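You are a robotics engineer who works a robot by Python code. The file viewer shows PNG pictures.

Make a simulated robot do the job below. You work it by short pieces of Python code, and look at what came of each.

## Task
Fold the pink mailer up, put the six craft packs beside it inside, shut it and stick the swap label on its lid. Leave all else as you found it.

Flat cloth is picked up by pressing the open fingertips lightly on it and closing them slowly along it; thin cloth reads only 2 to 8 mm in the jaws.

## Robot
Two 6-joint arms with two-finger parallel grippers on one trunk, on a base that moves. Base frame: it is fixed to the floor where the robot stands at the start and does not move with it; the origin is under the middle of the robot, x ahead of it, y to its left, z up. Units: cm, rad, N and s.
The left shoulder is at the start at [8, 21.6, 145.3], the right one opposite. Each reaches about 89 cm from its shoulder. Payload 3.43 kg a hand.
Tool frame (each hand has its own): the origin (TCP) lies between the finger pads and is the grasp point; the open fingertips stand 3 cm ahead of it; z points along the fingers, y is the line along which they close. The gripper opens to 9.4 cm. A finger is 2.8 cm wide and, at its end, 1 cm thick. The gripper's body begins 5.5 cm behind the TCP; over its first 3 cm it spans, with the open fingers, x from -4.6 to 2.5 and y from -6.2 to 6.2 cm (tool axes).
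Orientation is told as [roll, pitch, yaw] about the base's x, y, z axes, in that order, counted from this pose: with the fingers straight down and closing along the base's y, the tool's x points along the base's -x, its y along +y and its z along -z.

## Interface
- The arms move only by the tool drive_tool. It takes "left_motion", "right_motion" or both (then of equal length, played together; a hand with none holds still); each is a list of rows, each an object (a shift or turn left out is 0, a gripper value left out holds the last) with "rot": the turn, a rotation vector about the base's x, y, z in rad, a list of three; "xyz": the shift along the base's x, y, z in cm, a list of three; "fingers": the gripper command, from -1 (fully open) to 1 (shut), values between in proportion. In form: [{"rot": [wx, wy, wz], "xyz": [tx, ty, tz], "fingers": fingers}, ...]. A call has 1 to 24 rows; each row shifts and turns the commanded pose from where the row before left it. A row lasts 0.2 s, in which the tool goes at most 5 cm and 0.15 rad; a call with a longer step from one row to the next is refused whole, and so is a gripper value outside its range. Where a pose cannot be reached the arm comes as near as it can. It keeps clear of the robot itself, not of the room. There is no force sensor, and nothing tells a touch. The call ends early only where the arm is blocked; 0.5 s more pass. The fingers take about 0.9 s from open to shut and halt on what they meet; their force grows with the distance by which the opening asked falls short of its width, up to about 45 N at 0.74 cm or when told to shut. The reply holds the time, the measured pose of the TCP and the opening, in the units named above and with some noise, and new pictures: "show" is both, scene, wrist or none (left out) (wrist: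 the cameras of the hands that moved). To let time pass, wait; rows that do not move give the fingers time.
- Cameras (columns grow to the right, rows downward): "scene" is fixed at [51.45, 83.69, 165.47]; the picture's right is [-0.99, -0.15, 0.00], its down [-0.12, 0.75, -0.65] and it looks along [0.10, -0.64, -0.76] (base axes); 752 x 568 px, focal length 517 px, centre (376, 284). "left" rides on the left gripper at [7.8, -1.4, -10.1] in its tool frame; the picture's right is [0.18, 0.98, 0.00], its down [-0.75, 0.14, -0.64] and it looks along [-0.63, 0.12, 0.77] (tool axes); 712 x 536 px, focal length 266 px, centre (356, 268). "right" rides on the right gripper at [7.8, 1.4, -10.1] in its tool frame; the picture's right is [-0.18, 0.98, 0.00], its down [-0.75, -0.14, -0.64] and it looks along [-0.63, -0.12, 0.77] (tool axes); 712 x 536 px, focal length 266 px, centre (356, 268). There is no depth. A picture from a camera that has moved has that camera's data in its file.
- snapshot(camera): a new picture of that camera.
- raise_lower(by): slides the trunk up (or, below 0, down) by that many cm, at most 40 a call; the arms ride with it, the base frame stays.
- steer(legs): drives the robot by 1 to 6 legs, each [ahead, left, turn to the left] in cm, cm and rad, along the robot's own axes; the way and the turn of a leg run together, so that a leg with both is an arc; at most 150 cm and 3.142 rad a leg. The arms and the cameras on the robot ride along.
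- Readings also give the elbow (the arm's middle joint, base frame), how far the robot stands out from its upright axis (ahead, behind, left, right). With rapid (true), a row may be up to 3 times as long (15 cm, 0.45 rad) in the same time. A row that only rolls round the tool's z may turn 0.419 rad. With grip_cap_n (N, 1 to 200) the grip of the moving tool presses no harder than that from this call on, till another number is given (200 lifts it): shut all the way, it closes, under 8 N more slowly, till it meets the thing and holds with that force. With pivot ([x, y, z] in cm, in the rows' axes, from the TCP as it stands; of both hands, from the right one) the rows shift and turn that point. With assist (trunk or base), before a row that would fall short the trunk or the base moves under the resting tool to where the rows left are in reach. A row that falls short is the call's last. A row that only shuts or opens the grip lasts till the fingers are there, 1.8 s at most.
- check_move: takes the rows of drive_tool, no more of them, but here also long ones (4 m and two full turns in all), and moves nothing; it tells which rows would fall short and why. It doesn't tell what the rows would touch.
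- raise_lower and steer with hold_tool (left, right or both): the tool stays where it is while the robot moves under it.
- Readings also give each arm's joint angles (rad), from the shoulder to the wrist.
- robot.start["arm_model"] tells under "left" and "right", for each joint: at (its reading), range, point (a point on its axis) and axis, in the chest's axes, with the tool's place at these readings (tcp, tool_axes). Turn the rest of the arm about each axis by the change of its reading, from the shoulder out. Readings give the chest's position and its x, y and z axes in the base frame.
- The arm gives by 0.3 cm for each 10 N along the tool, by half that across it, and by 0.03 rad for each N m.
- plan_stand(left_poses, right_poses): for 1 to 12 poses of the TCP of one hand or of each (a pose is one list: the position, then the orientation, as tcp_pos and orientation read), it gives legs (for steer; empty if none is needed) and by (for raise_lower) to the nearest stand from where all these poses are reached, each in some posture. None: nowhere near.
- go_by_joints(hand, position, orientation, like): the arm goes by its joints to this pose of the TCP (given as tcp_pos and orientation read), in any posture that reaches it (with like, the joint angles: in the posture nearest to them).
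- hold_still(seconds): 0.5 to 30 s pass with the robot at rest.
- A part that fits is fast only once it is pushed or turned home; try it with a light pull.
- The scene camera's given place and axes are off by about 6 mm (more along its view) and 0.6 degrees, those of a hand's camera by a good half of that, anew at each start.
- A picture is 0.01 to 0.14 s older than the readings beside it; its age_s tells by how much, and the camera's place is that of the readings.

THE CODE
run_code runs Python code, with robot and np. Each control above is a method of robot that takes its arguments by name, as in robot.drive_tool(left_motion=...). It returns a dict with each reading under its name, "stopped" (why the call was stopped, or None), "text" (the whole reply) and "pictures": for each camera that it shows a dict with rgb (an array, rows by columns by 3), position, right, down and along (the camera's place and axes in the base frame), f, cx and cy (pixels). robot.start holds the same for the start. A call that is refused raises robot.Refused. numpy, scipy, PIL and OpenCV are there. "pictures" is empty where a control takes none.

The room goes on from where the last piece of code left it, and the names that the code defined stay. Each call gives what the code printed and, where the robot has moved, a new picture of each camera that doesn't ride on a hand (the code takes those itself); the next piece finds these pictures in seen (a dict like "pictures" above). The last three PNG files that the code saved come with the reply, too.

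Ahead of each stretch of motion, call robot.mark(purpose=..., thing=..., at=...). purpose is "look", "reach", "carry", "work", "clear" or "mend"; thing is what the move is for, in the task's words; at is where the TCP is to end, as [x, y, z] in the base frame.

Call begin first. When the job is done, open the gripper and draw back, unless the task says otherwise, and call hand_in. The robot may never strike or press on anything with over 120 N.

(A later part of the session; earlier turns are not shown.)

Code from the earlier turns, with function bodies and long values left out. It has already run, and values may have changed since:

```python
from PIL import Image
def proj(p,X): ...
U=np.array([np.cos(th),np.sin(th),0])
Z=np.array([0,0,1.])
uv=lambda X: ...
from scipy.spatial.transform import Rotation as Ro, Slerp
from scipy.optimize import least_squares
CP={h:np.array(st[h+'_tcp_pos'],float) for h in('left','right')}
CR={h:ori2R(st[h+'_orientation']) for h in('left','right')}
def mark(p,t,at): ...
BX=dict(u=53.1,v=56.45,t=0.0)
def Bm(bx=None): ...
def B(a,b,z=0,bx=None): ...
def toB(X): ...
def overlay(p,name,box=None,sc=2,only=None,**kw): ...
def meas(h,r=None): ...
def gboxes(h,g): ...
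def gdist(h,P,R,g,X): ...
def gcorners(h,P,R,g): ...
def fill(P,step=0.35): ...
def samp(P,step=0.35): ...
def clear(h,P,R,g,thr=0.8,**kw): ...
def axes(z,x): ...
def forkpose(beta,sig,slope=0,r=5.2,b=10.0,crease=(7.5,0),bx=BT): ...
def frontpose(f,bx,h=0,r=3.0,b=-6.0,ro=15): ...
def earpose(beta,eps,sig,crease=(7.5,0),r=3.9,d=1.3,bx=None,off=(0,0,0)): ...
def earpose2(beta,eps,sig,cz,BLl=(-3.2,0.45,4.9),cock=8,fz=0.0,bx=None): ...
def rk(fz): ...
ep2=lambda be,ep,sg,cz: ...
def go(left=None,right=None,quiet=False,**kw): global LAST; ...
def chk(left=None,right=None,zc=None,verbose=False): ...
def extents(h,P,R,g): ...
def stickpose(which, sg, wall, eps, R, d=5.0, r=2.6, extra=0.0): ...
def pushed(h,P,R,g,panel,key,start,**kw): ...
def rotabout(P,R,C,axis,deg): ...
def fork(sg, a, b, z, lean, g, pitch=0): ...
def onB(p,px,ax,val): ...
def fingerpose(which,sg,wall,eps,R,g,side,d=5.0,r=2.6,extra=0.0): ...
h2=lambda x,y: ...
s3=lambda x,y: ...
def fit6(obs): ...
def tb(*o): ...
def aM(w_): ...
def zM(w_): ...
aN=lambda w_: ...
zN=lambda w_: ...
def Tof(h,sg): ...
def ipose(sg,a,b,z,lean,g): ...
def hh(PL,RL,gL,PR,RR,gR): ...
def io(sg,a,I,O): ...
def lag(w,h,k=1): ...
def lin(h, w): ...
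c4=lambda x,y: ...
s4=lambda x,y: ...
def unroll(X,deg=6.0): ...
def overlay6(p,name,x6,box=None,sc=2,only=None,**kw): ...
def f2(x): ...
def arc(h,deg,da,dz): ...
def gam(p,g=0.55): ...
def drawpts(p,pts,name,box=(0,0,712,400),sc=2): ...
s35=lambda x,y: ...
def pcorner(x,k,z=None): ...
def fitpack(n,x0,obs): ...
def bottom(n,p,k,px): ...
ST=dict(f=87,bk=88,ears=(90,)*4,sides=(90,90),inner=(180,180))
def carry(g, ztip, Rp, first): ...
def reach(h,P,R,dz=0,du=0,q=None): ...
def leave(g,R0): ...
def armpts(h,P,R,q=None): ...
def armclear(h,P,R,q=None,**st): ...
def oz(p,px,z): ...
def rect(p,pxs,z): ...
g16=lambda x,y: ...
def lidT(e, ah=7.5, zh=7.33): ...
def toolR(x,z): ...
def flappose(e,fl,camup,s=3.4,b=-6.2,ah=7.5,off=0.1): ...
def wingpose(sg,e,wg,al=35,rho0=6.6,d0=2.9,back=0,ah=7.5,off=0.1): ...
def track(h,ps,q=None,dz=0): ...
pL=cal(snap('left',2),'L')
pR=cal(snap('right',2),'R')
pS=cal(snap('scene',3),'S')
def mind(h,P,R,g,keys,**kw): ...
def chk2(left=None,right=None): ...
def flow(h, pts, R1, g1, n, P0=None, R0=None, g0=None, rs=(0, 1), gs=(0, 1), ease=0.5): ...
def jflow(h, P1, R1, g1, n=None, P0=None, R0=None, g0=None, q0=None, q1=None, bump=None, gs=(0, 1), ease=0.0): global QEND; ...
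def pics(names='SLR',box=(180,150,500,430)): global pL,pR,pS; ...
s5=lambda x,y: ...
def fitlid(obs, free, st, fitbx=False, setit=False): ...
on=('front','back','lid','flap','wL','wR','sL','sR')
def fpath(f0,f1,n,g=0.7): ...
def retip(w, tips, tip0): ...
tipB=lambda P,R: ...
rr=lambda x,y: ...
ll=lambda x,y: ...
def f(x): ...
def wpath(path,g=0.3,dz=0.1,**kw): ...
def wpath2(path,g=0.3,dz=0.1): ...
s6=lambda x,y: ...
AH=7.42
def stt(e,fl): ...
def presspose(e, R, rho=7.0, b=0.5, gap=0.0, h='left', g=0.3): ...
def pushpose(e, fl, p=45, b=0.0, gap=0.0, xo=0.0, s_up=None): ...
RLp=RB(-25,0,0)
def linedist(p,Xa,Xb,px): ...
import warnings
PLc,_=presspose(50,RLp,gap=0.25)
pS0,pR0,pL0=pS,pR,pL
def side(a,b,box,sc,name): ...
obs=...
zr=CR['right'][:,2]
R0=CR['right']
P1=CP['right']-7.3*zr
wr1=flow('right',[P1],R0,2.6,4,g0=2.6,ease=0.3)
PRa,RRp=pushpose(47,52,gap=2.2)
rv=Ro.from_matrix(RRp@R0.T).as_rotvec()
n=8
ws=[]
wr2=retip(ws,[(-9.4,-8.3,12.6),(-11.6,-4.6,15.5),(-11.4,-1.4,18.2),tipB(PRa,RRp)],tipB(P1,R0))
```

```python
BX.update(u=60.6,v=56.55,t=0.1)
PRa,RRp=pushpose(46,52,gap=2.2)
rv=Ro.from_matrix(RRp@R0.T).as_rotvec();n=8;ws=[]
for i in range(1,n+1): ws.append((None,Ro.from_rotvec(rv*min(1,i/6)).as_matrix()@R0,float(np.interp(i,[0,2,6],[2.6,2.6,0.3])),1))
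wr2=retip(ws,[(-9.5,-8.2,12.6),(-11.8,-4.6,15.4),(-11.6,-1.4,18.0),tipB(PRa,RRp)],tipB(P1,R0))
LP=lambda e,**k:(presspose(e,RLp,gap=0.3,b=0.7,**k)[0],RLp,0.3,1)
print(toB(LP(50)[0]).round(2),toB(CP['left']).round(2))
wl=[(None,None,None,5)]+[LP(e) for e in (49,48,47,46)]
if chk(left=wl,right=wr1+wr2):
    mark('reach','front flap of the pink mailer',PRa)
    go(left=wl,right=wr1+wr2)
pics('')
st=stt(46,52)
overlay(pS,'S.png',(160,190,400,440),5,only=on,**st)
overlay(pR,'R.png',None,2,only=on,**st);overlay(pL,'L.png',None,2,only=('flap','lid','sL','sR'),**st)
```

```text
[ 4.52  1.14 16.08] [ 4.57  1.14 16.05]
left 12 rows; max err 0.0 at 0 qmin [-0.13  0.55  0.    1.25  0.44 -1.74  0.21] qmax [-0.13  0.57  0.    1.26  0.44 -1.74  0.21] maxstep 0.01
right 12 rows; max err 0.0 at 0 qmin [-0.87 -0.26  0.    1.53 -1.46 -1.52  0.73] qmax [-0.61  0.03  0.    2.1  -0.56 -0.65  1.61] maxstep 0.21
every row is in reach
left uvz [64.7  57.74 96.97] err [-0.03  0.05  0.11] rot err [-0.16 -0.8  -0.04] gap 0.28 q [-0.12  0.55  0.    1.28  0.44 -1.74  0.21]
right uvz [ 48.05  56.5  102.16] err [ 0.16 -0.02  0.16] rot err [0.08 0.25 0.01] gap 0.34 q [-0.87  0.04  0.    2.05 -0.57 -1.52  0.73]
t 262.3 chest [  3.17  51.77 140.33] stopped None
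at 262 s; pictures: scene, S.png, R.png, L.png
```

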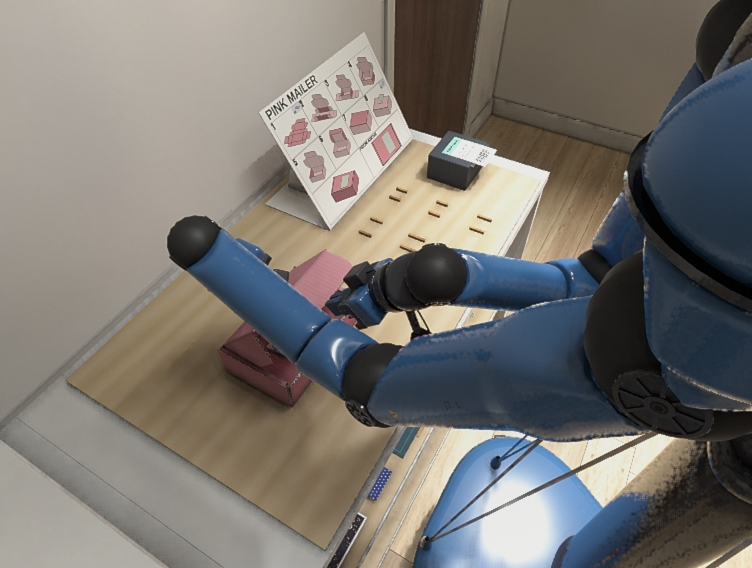

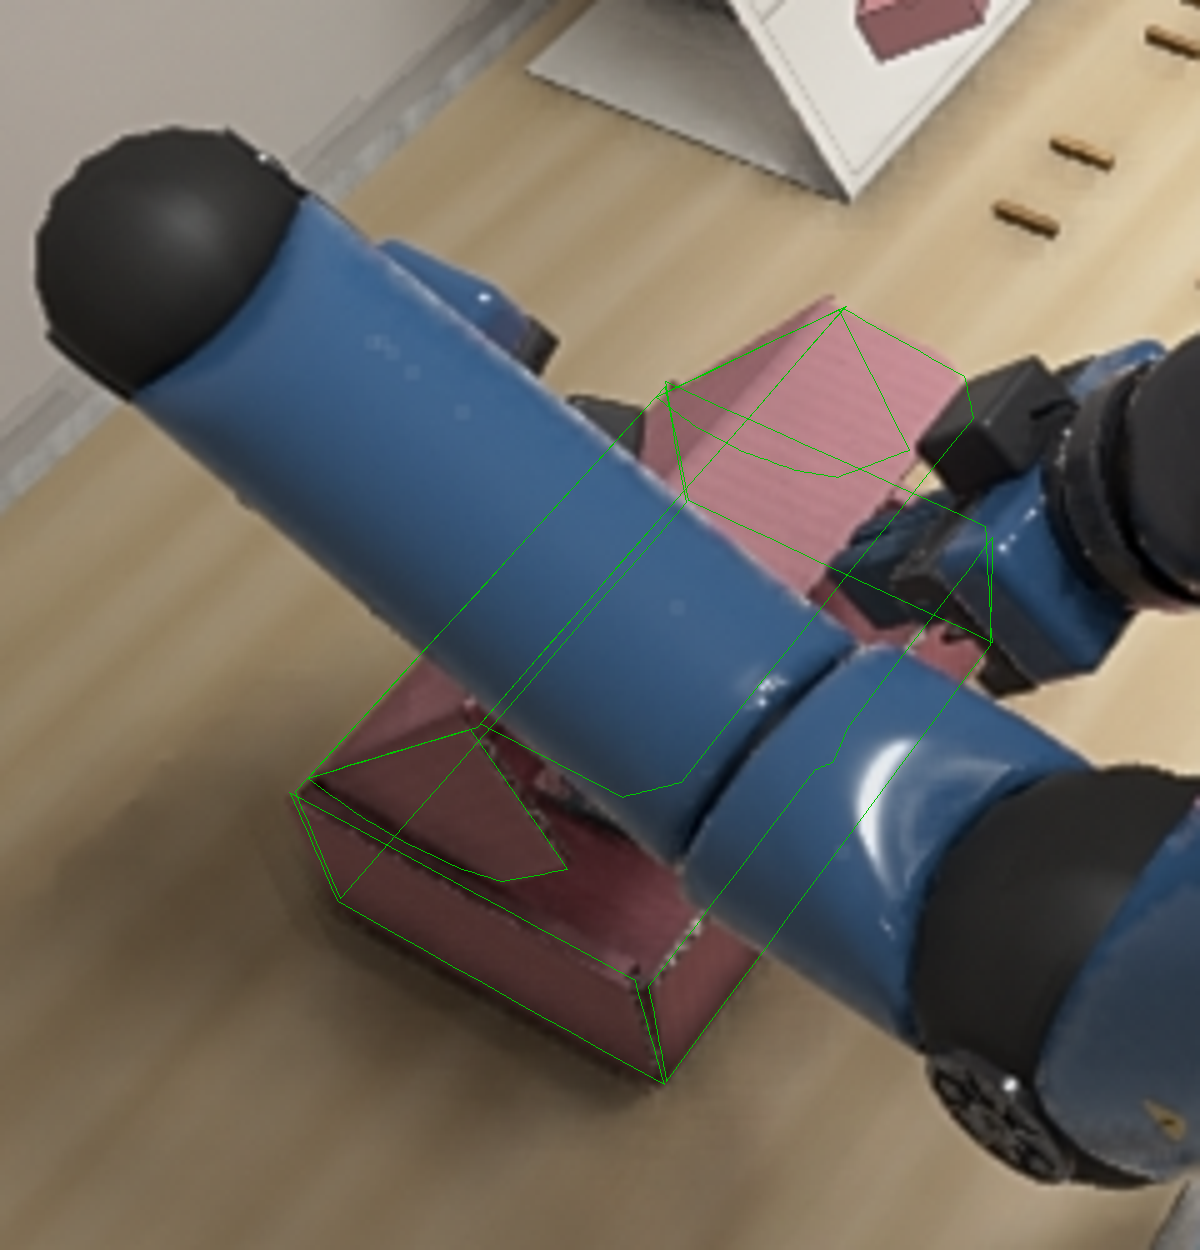

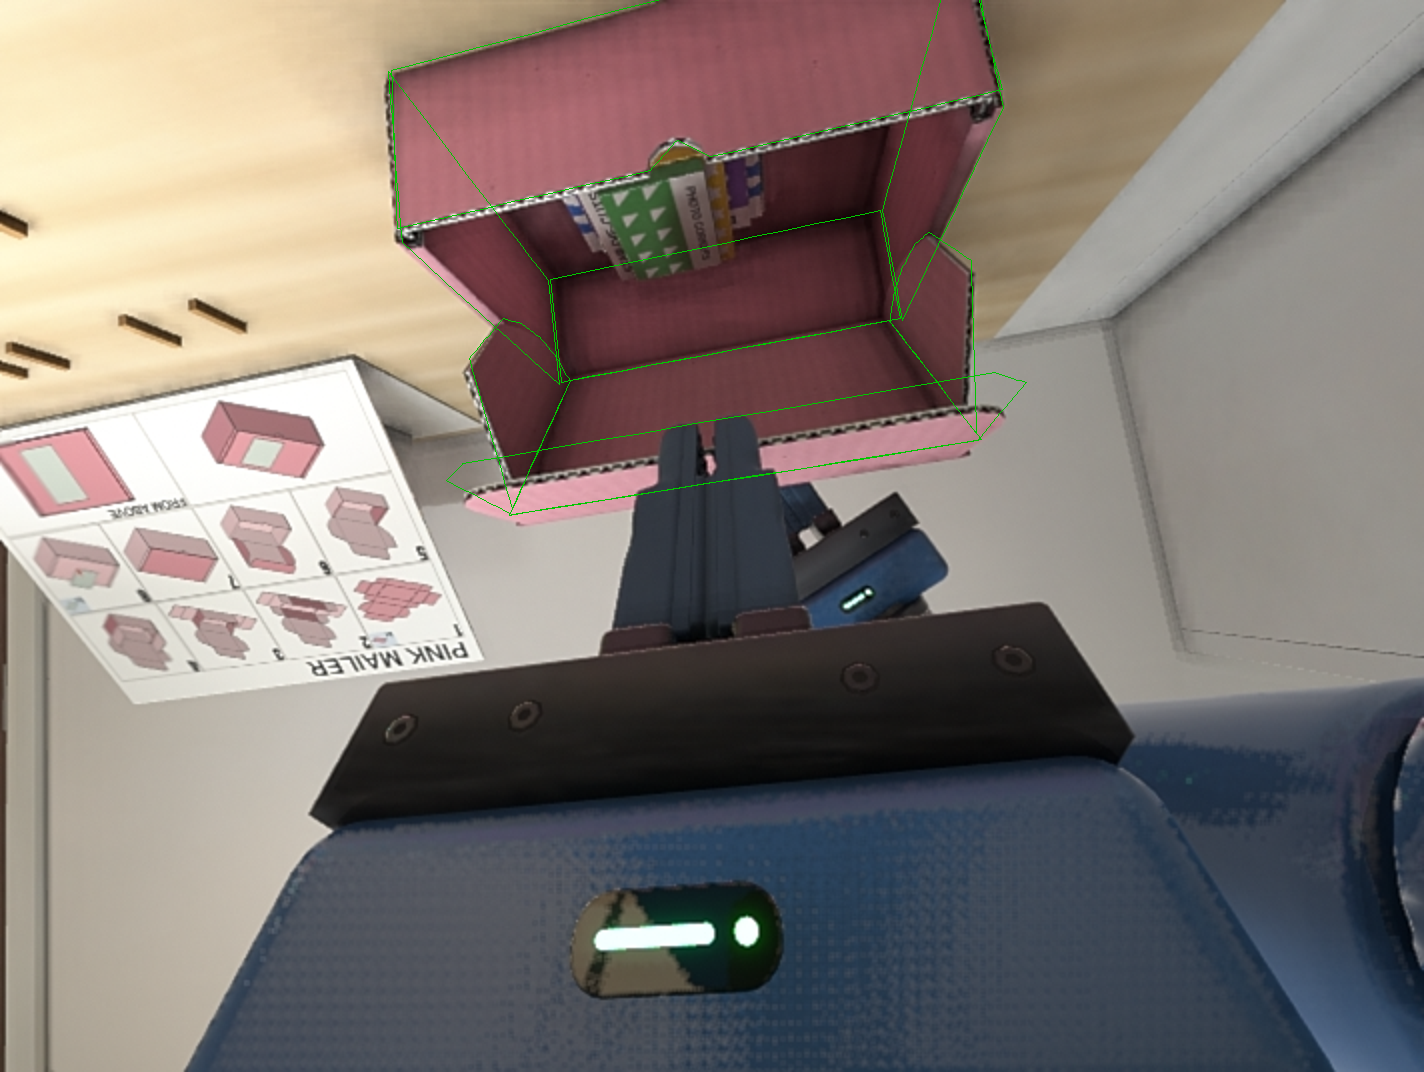

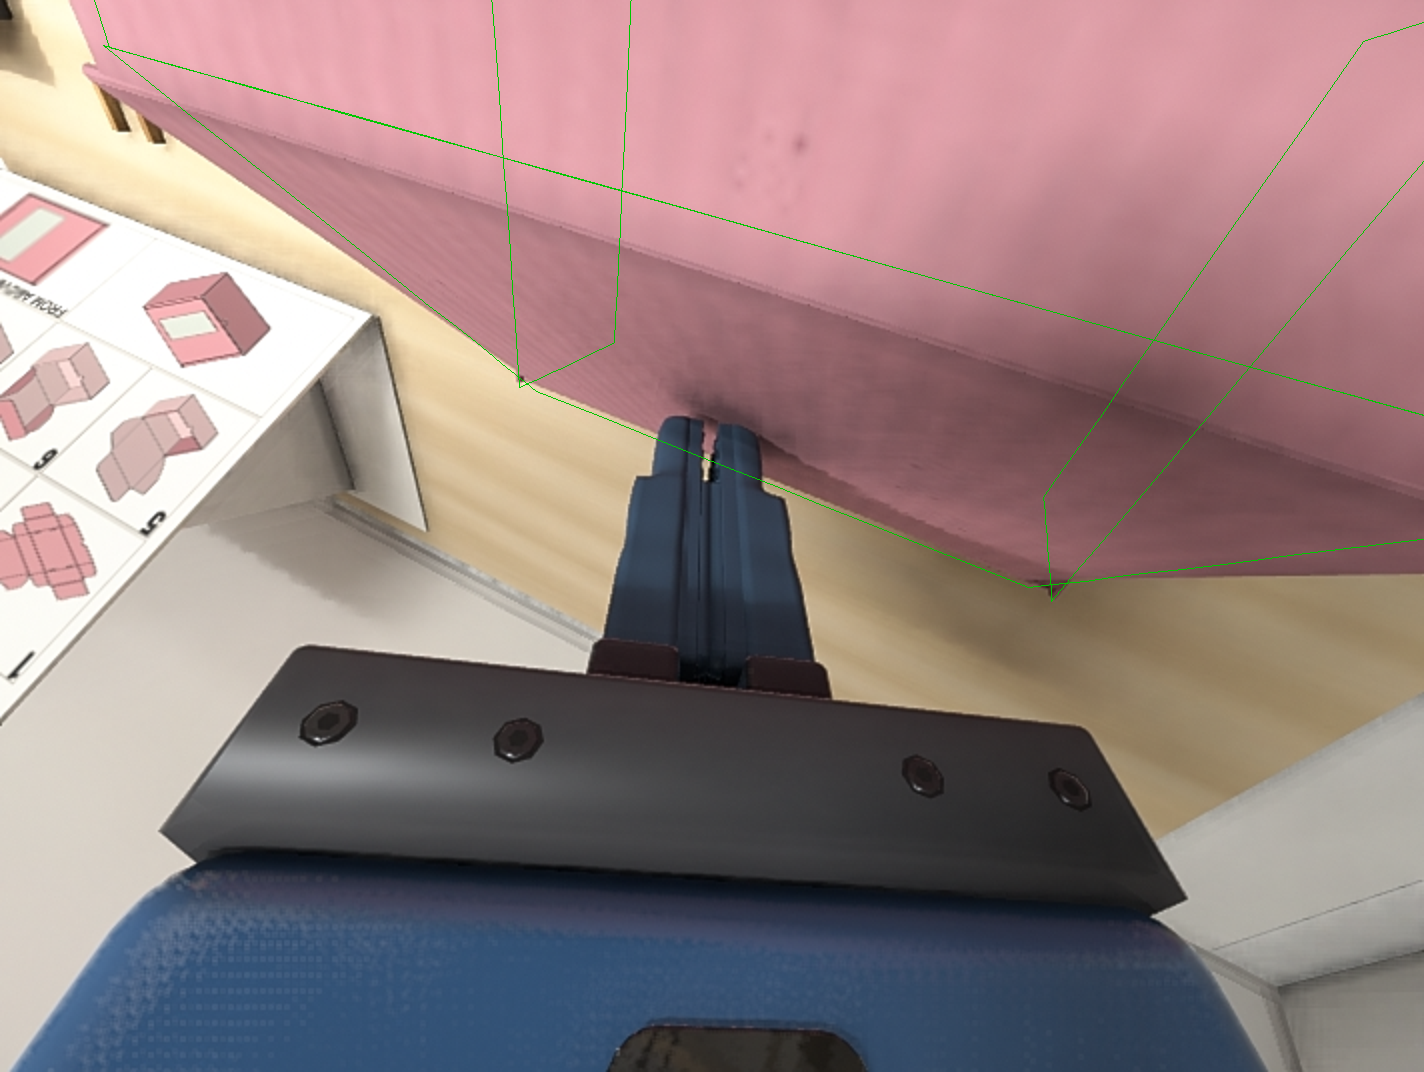

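```python
def fitlf(lines,pts,x0=None,box=True):
    # lines: (pic,'tip'|'crease'|'hinge',[px..]); pts: (pic,(a,b,z),px); unknown e, fl, ah (+ box)
    def geo(x):
        o,r_,d=lidT(x[0],x[2]);f=np.radians(x[1]);sd=r_*np.cos(f)+d*np.sin(f)
        return dict(tip=o+14.5*r_+6.4*sd,crease=o+14.5*r_-0.2*d,hinge=o+np.array([0.12,0,0.12]),wc=o+11.27*r_+6.15*d,fh=o+14.5*r_,ft=np.array([-7.9,0,7.18]))
    def f(x):
        g=geo(x);bx=dict(u=x[3],v=x[4],t=x[5]);r=[]
        for p,k,pxs in lines:
            for px in pxs: r.append(linedist(p,B(*(g[k]+[0,-5,0]),bx=bx),B(*(g[k]+[0,5,0]),bx=bx),px)*(0.4 if k=='crease' else 1))
        for p,X,px in pts:
            if isinstance(X[0],str): X=g[X[0]]+[0,X[1],0]
            r+=list(proj(p,B(*X,bx=bx))-np.array(px))
        r+=[(x[2]-7.45)*8,(x[1]-x0[1])*0.02]
        r+=list((np.array(x[3:])-[BX['u'],BX['v'],BX['t']])*(0.3 if box else 30))
        return np.array(r)
    t=least_squares(f,list(x0)+[7.45,BX['u'],BX['v'],BX['t']],loss='soft_l1');g=geo(t.x)
    print('e,fl,ah,u,v,t',t.x.round(2),'res',t.fun.round(1));print('tip',g['tip'].round(2),'hinge',g['fh'].round(2));return t.x
x=fitlf([(pR,'tip',[h2(520,483),h2(620,468),h2(800,438),h2(950,413)]),(pL,'crease',[h2(300,148),h2(700,271),h2(1300,459)]),(pL,'hinge',[h2(600,413),h2(900,531)])],
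 [(pR,('wc',-10.4),h2(467,372)),(pR,('wc',10.4),h2(972,274)),(pR,(-7.9,-11.1,7.18),h2(398,238)),(pR,(-7.9,11.1,7.18),h2(1000,97)),(pR,(-7.55,-11.2,-0.1),h2(390,73)),(pL,(7.5,-11.3,7.4),h2(519,378)),(pL,(7.5,11.3,7.4),h2(1053,594)),(pL,('fh',-10.45),h2(88,68))],x0=(47,51))
print(tipB(*meas('right')).round(2),tipB(*meas('left')).round(2))
```

```text
e,fl,ah,u,v,t [48.2  49.5   7.24 60.73 56.51  0.16] res [-0.6  0.2  0.2  0.1 -0.   0.   0.7 -3.2 -4.1  1.8 -0.9 -0.3 -0.4  0.1 -3.   0.3 -1.5 -0.5 -0.6 -0.2  5.7 -0.6  4.8 -3.1  0.4 -1.7 -0.   0.  -0.   0. ]
tip [-8.83  0.   17.99] hinge [-2.43  0.   18.14]
[-10.44  -0.02  18.95] [ 4.13 -0.09 13.17]
at 262 s; pictures: none, as the robot has not moved
```

```python
BX.update(u=60.73,v=56.51,t=0.16);AH=7.28;ST.update(bk=91.7)
for gp in (0,0.05,0.1,0.2): print(gp,(Bm()[1]@lidT(48.2)[2])@(presspose(48.2,RLp,gap=gp,b=0.7)[0]-meas('left')[0]))
RP_=lambda e,fl,**k:(*pushpose(e,fl,**k),0.3,1)
ERR=-0.1*U-0.1*Z
w=[RP_(48.2,49.5,gap=0.9),RP_(48.2,49.5,gap=0.1)]+[RP_(48.2,fl) for fl in (55,61,67,73,80)]
w=[(P+ERR,R,g,n) for P,R,g,n in w]
print([tipB(P,R).round(1).tolist() for P,R,g,n in w])
if chk(right=w):
    mark('work','front flap of the pink mailer',w[-1][0])
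    go(right=w)
pics('')
st=stt(48.2,80)
overlay(pS,'S.png',(160,190,400,440),5,only=on,**st)
overlay(pR,'R.png',None,2,only=on,**st);overlay(pL,'L.png',None,2,only=('flap','lid','sL','sR'),**st)
```

```text
0 0.09260896779086013
0.05 0.042608967790871276
0.1 -0.00739103220912653
0.2 -0.10739103220913118
[[-9.5, 0.0, 18.7], [-9.0, 0.0, 18.1], [-8.9, 0.0, 17.4], [-8.8, 0.0, 16.8], [-8.6, 0.0, 16.1], [-8.4, 0.0, 15.5], [-8.0, 0.0, 14.8]]
right 7 rows; max err 0.0 at 2 qmin [-0.84  0.04  0.    1.9  -0.55 -1.5   0.71] qmax [-0.81  0.06  0.    2.02 -0.55 -1.37  0.75] maxstep 0.02
every row is in reach
left uvz [64.68 57.75 96.96] err [-0.05  0.06  0.1 ] rot err [-0.16 -0.8  -0.04] gap 0.28 q [-0.12  0.55  0.    1.28  0.44 -1.74  0.21]
right uvz [50.5  56.64 97.96] err [-0.11  0.16 -0.04] rot err [ 0.08  0.02 -0.11] gap 0.34 q [-0.81  0.05  0.    1.9  -0.55 -1.38  0.76]
t 264.1 chest [  3.14  51.81 140.33] stopped None
at 264 s; pictures: scene, S.png, R.png, L.png
```

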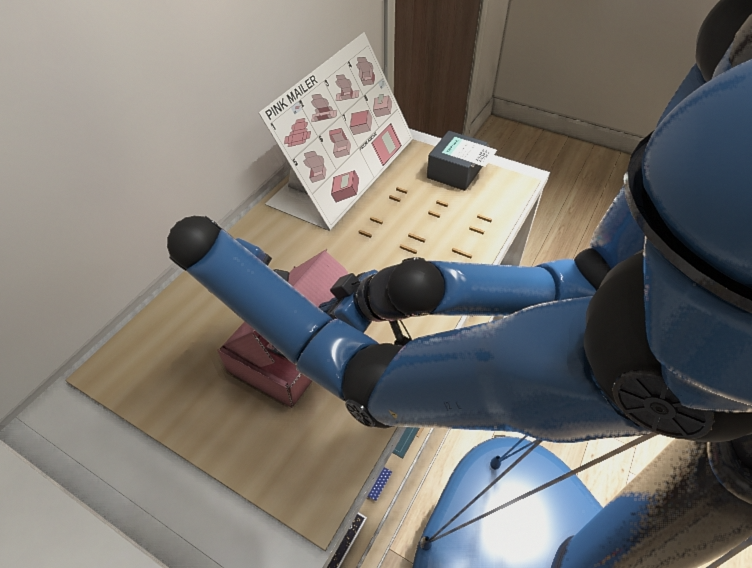

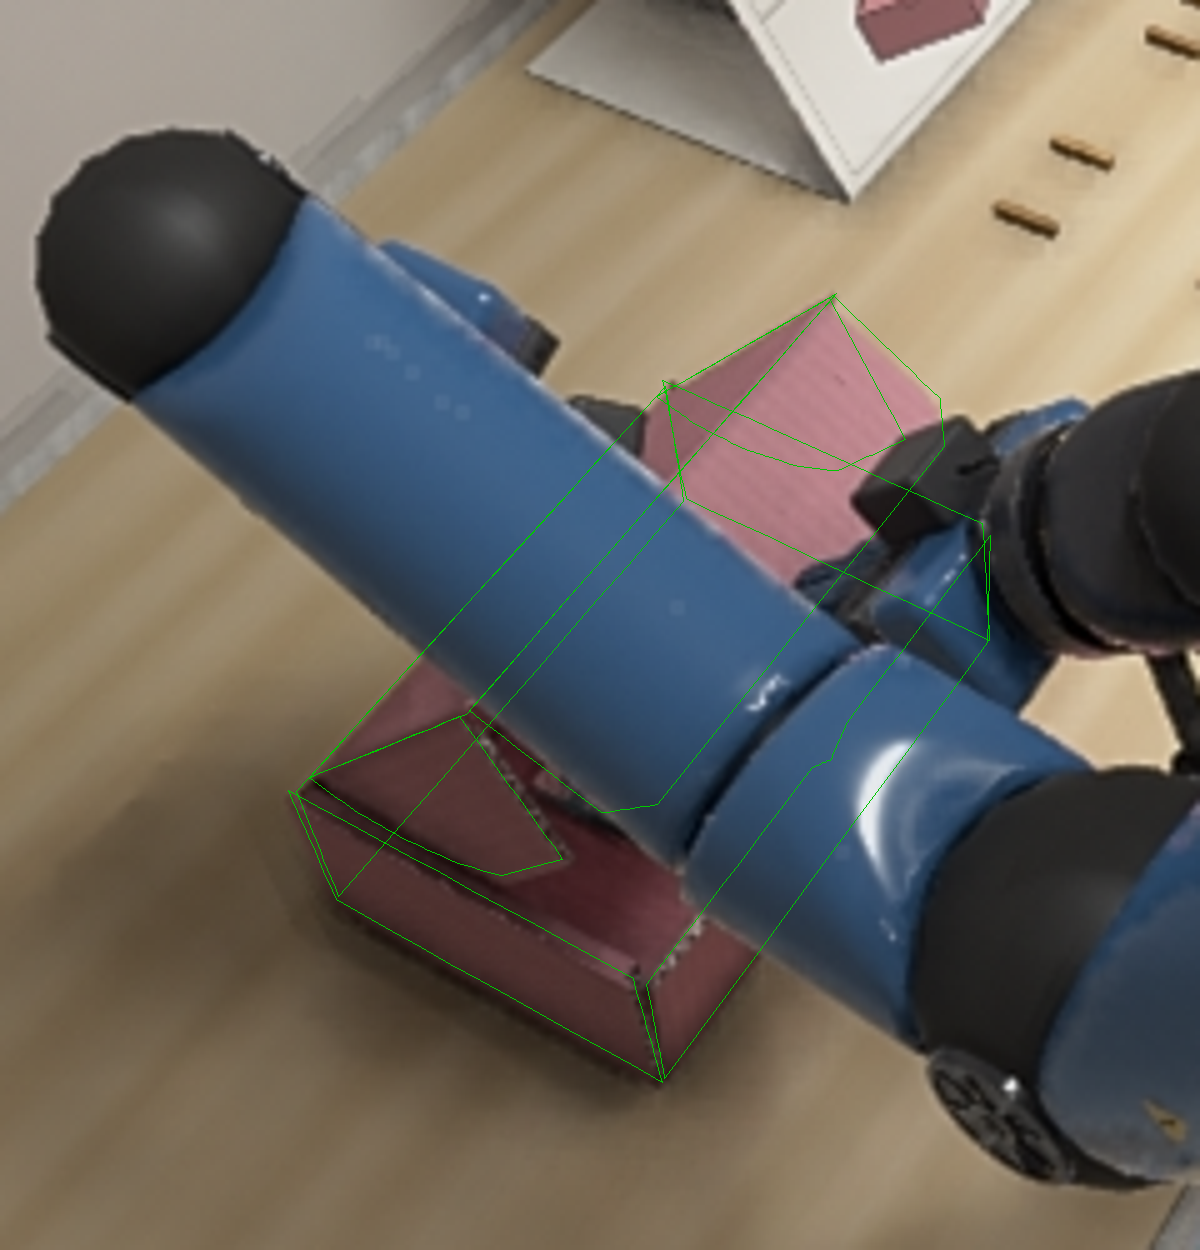

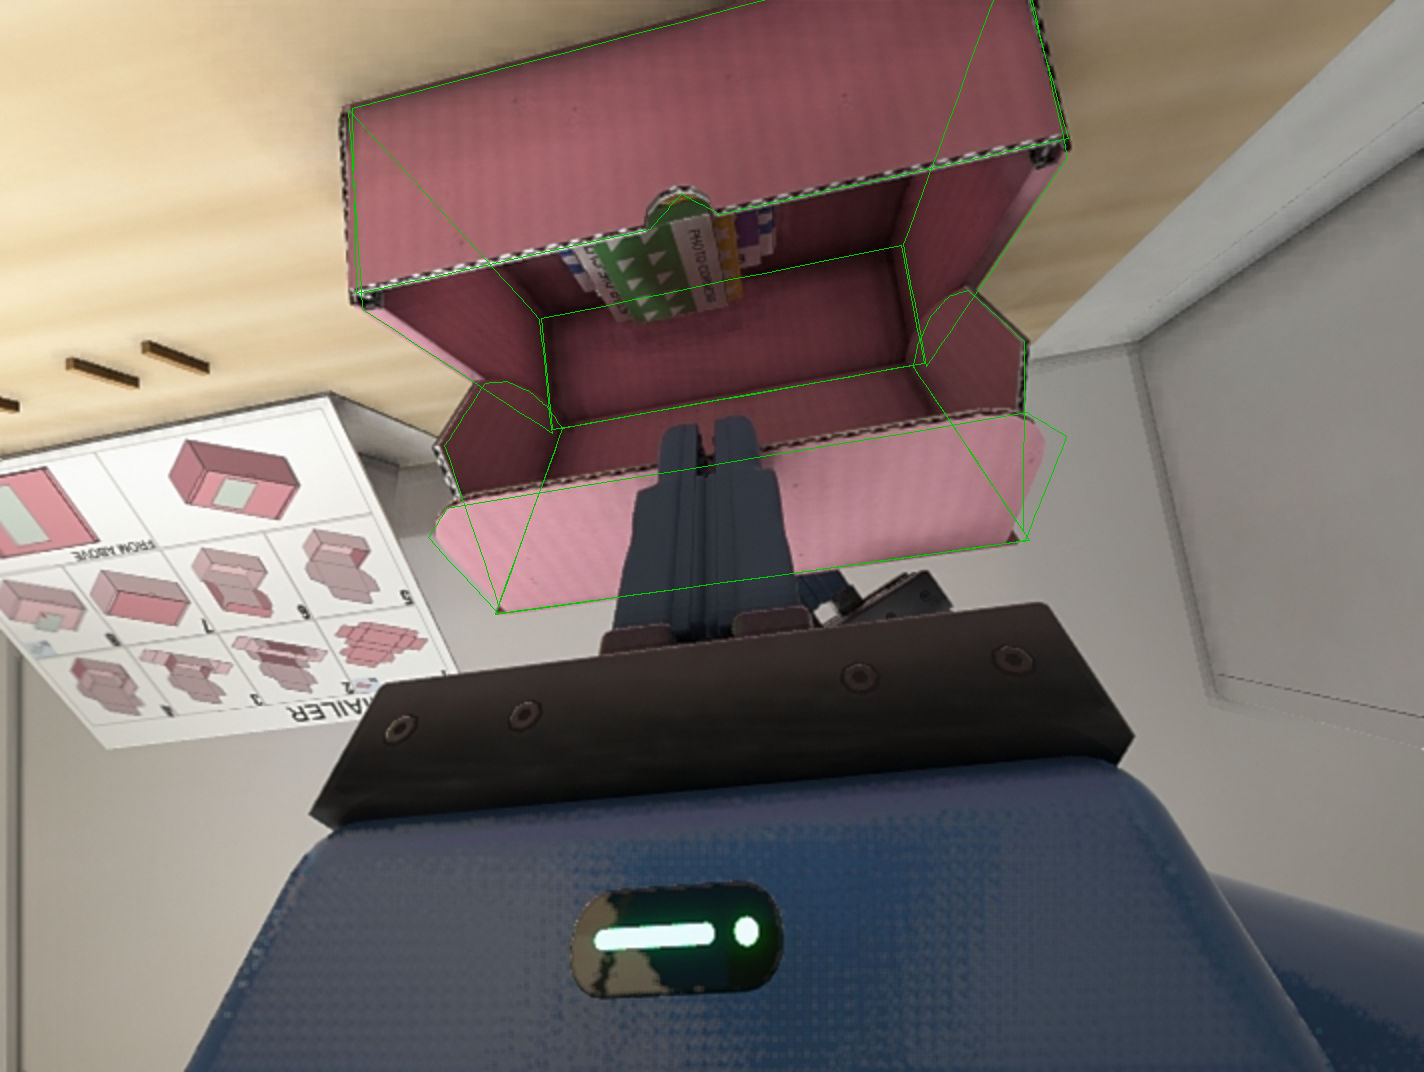

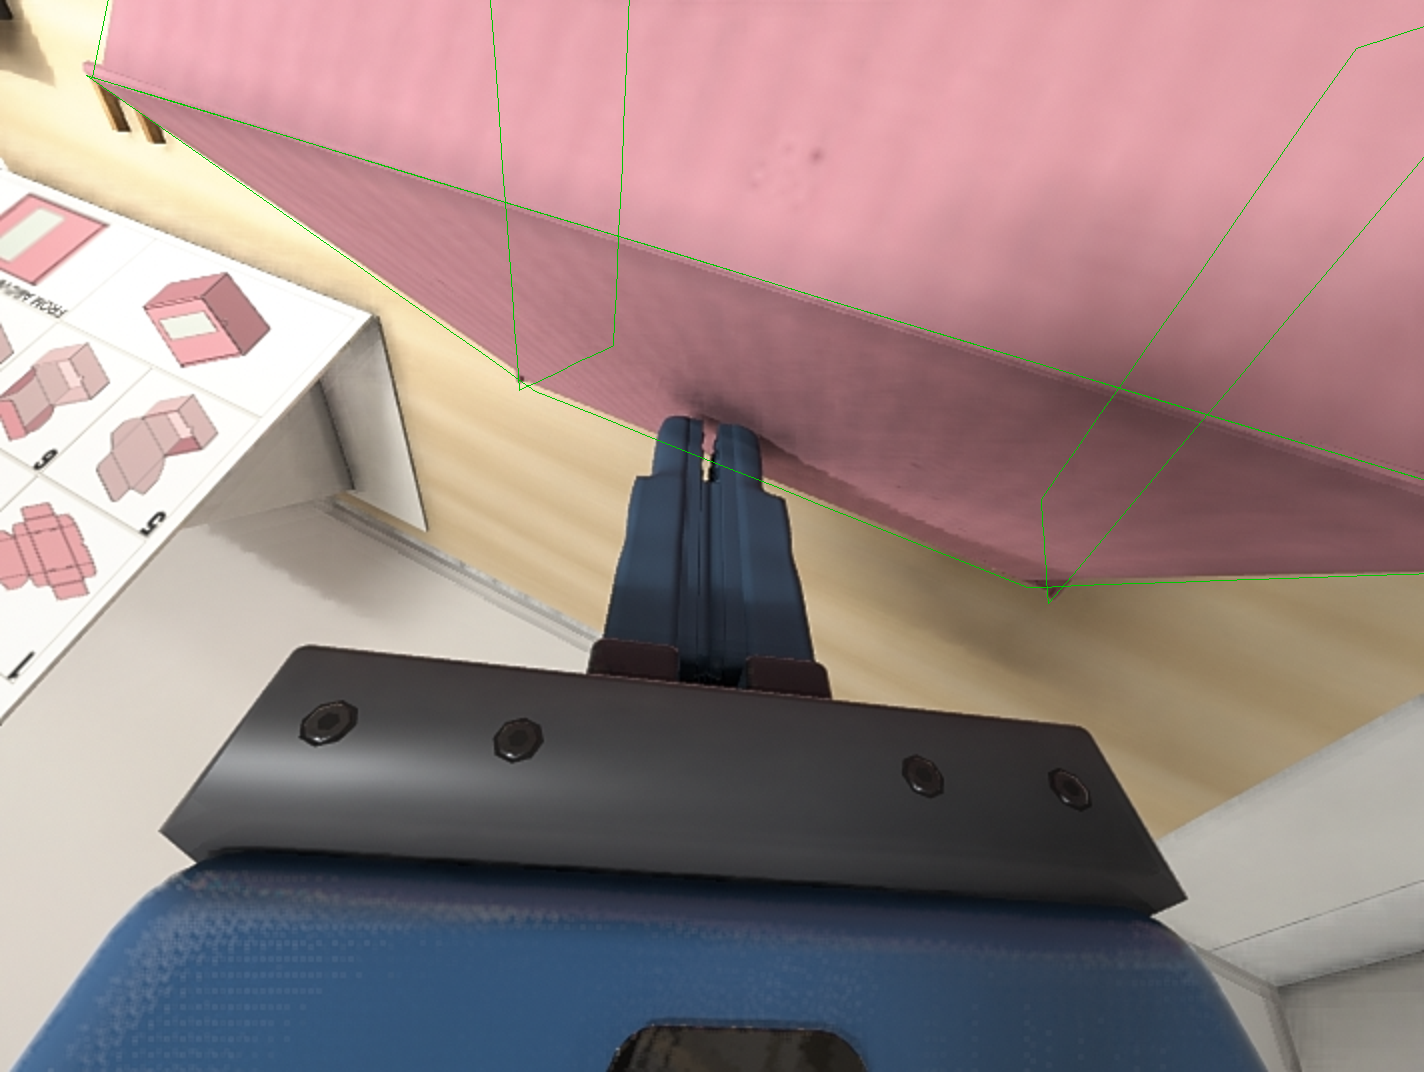

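```python
LP=lambda e,**k:(presspose(e,RLp,gap=0.0,b=0.7,**k)[0],RLp,0.3,1)
path=[(48.2,87),(47.5,93),(45,98),(41.5,101.5),(37.5,103.5),(33.5,104.5),(30,104.5)]
w=[RP_(e,fl) for e,fl in path];w=[(P+0.05*U,R,g,n) for P,R,g,n in w];wl=[LP(e) for e,fl in path]
print([tipB(P,R).round(1).tolist() for P,R,g,n in w]);print(toB(wl[0][0]),toB(CP['left']))
if chk(left=wl,right=w):
    mark('work','lid and front flap of the pink mailer',w[-1][0])
    go(left=wl,right=w)
pics('')
st=stt(30,104.5)
overlay(pS,'S.png',(160,190,400,440),5,only=on,**st)
overlay(pR,'R.png',None,2,only=on,**st);overlay(pL,'L.png',None,2,only=('flap','lid','sL','sR'),**st)
```

```text
[[-7.4, -0.0, 14.2], [-7.1, -0.0, 13.6], [-7.0, -0.0, 12.7], [-7.1, -0.0, 11.7], [-7.3, -0.0, 10.6], [-7.5, -0.0, 9.6], [-7.6, -0.0, 8.8]]
[ 3.98  1.14 15.75] [ 4.01  1.18 15.78]
left 7 rows; max err 0.0 at 0 qmin [-0.13  0.51  0.    1.25  0.44 -1.73  0.21] qmax [-0.13  0.56  0.    1.28  0.44 -1.72  0.21] maxstep 0.01
right 7 rows; max err 0.0 at 4 qmin [-0.8   0.03  0.    1.73 -0.57 -1.35  0.75] qmax [-0.79  0.06  0.    1.87 -0.54 -1.21  0.85] maxstep 0.03
every row is in reach
left uvz [63.4  57.45 95.18] err [ 0.13 -0.21  0.04] rot err [-0.04 -0.8  -0.04] gap 0.24 q [-0.13  0.5   0.    1.3   0.44 -1.71  0.21]
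right uvz [51.07 56.63 91.85] err [ 0.09  0.15 -0.12] rot err [ 0.12  0.14 -0.01] gap 0.35 q [-0.81  0.03  0.    1.73 -0.57 -1.22  0.85]
t 265.9 chest [  3.18  51.76 140.27] stopped None
at 266 s; pictures: scene, S.png, R.png, L.png
```

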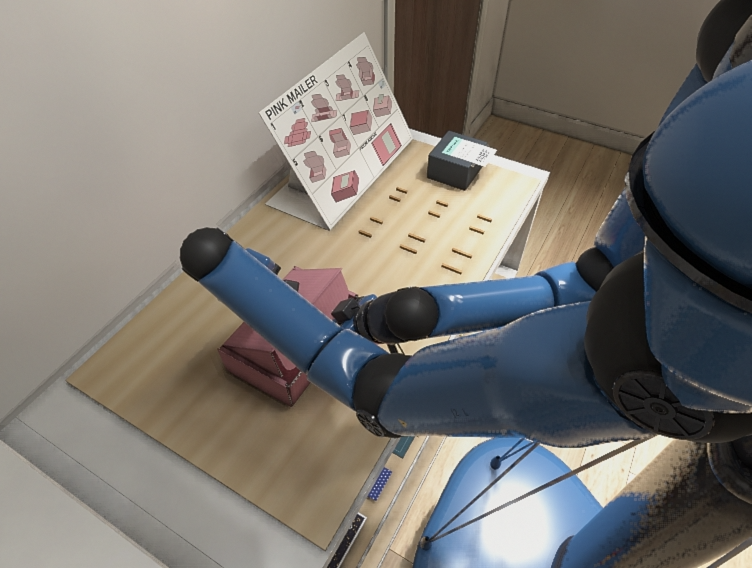

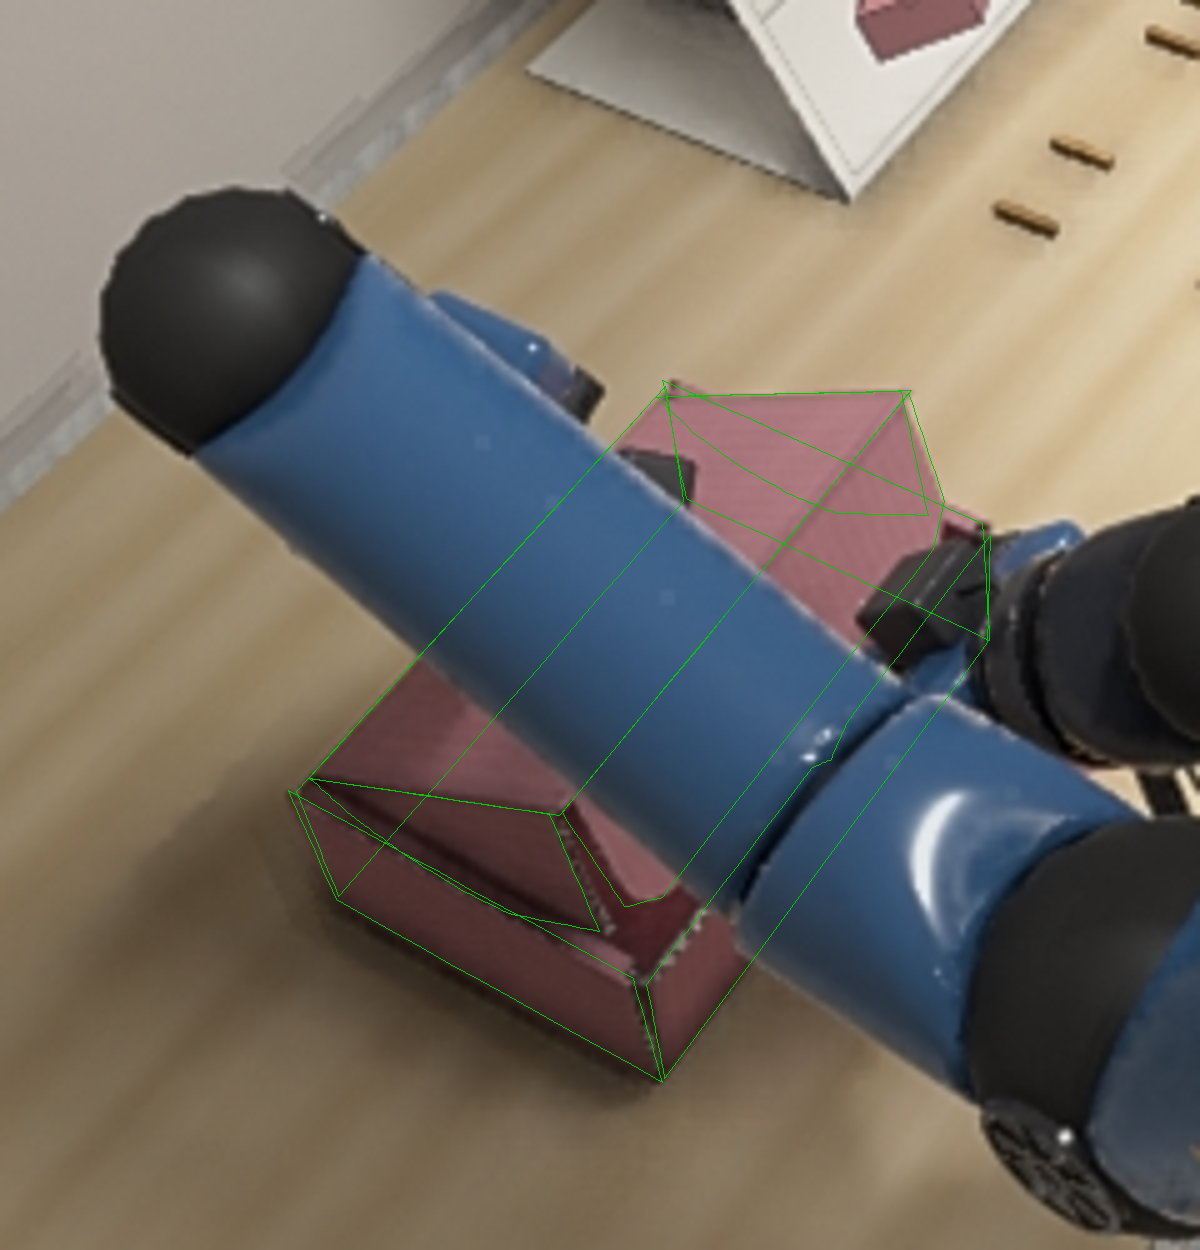

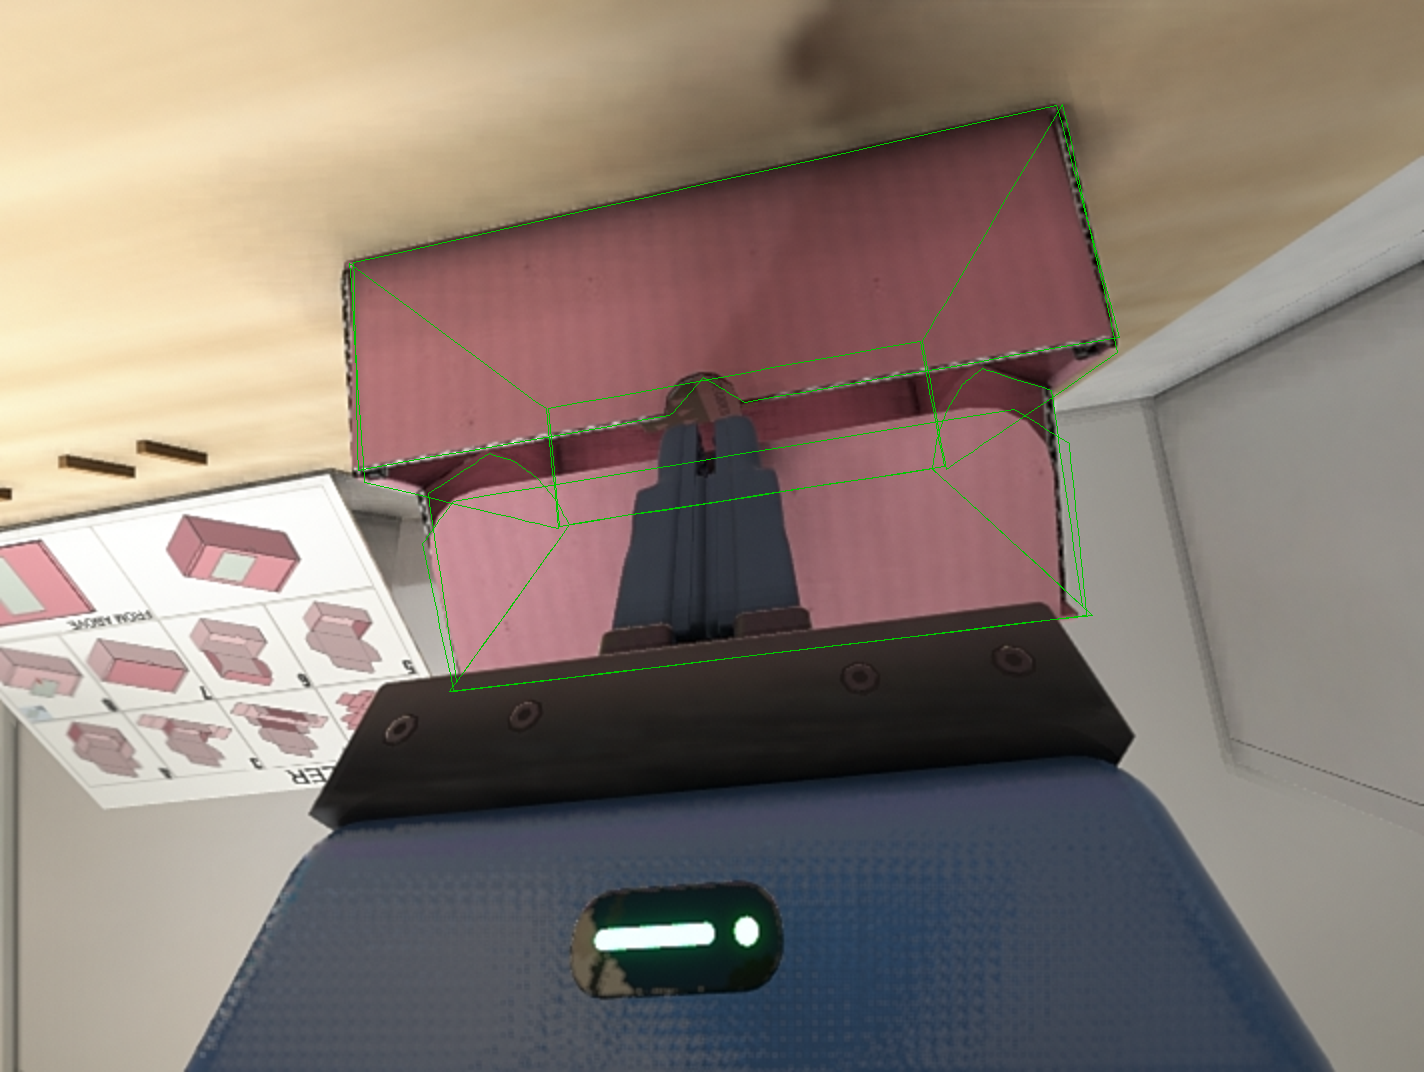

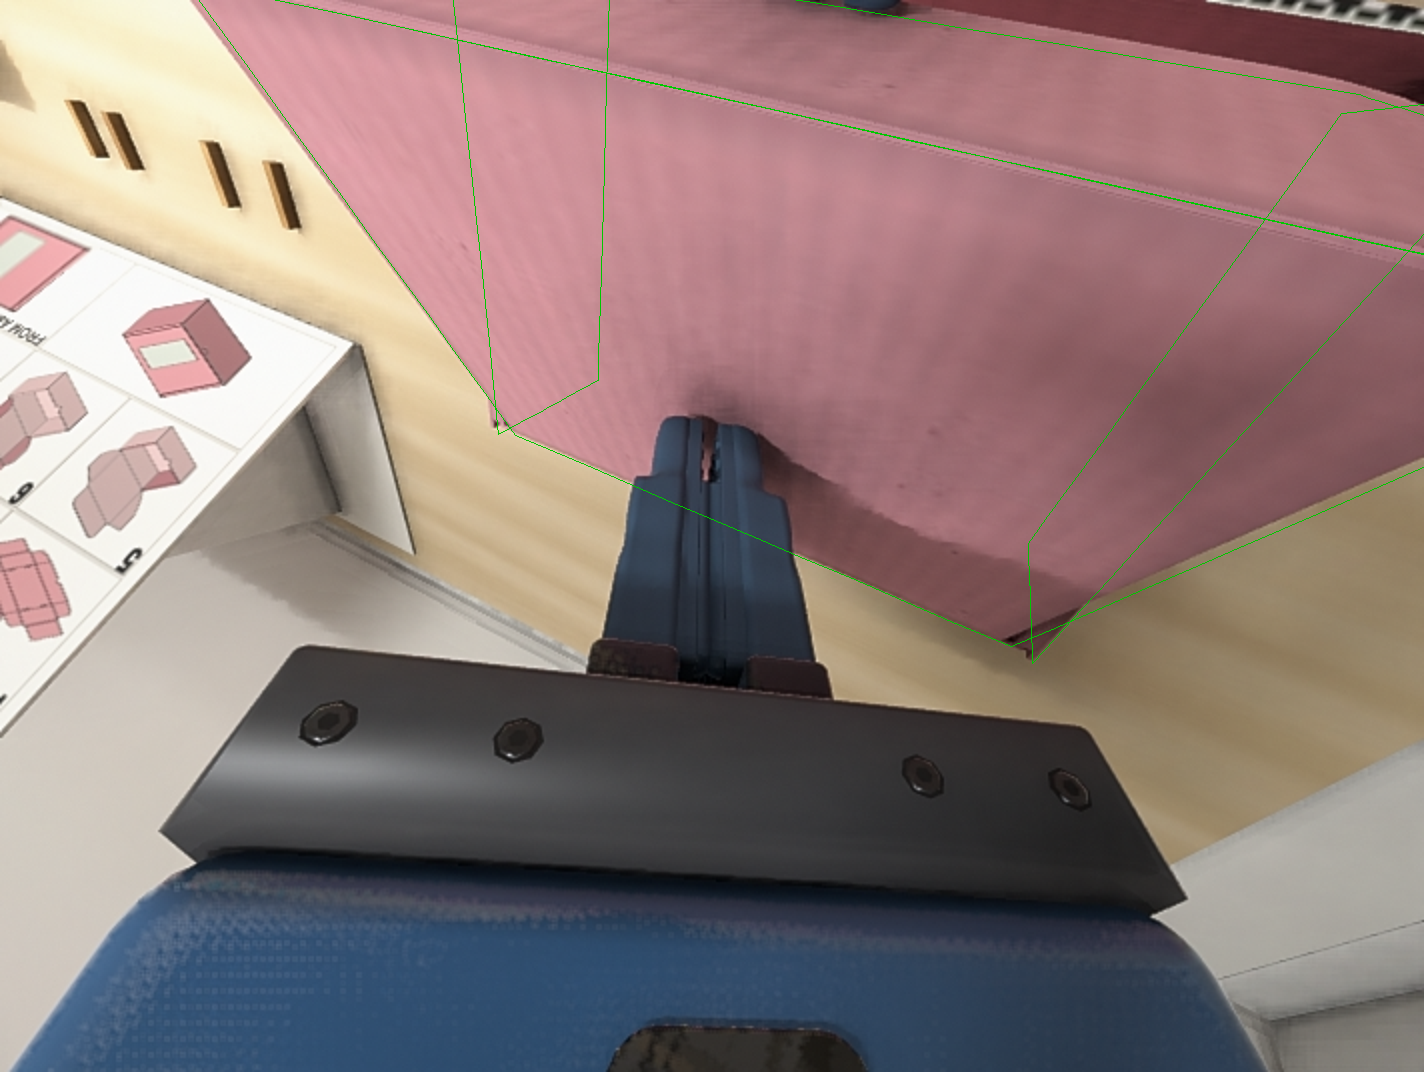

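```python
Ub=Bm()[1][:,0];P0=CP['right'].copy()
wl=[LP(e) for e in (27.5,25,22.5,20)]
w=[(P0+da*Ub+dz*Z,None,0.3,1) for da,dz in ((0,-0.15),(-0.03,-0.25),(-0.15,-0.3),(-0.3,-0.3))]
mark('work','lid and front flap of the pink mailer',wl[-1][0])
go(left=wl,right=w)
pics('')
st=stt(20,101)
overlay(pS,'S.png',(160,190,400,440),5,only=('front','lid'),**st)
Image.fromarray(pR['rgb']).resize((1424,1072),Image.BICUBIC).save('R.png');overlay(pL,'L.png',None,2,only=('lid',),**st)
```

```text
left uvz [62.69 57.62 94.33] err [-0.04 -0.03  0.29] rot err [-0.22 -0.97 -0.04] gap 0.24 q [-0.13  0.48  0.    1.31  0.44 -1.7   0.2 ]
right uvz [50.69 56.48 91.64] err [ 0.01 -0.01 -0.03] rot err [-0.    0.37 -0.19] gap 0.34 q [-0.81  0.02  0.    1.73 -0.57 -1.21  0.86]
t 267.1 chest [  3.16  51.75 140.27] stopped None
at 267 s; pictures: scene, S.png, R.png, L.png
```

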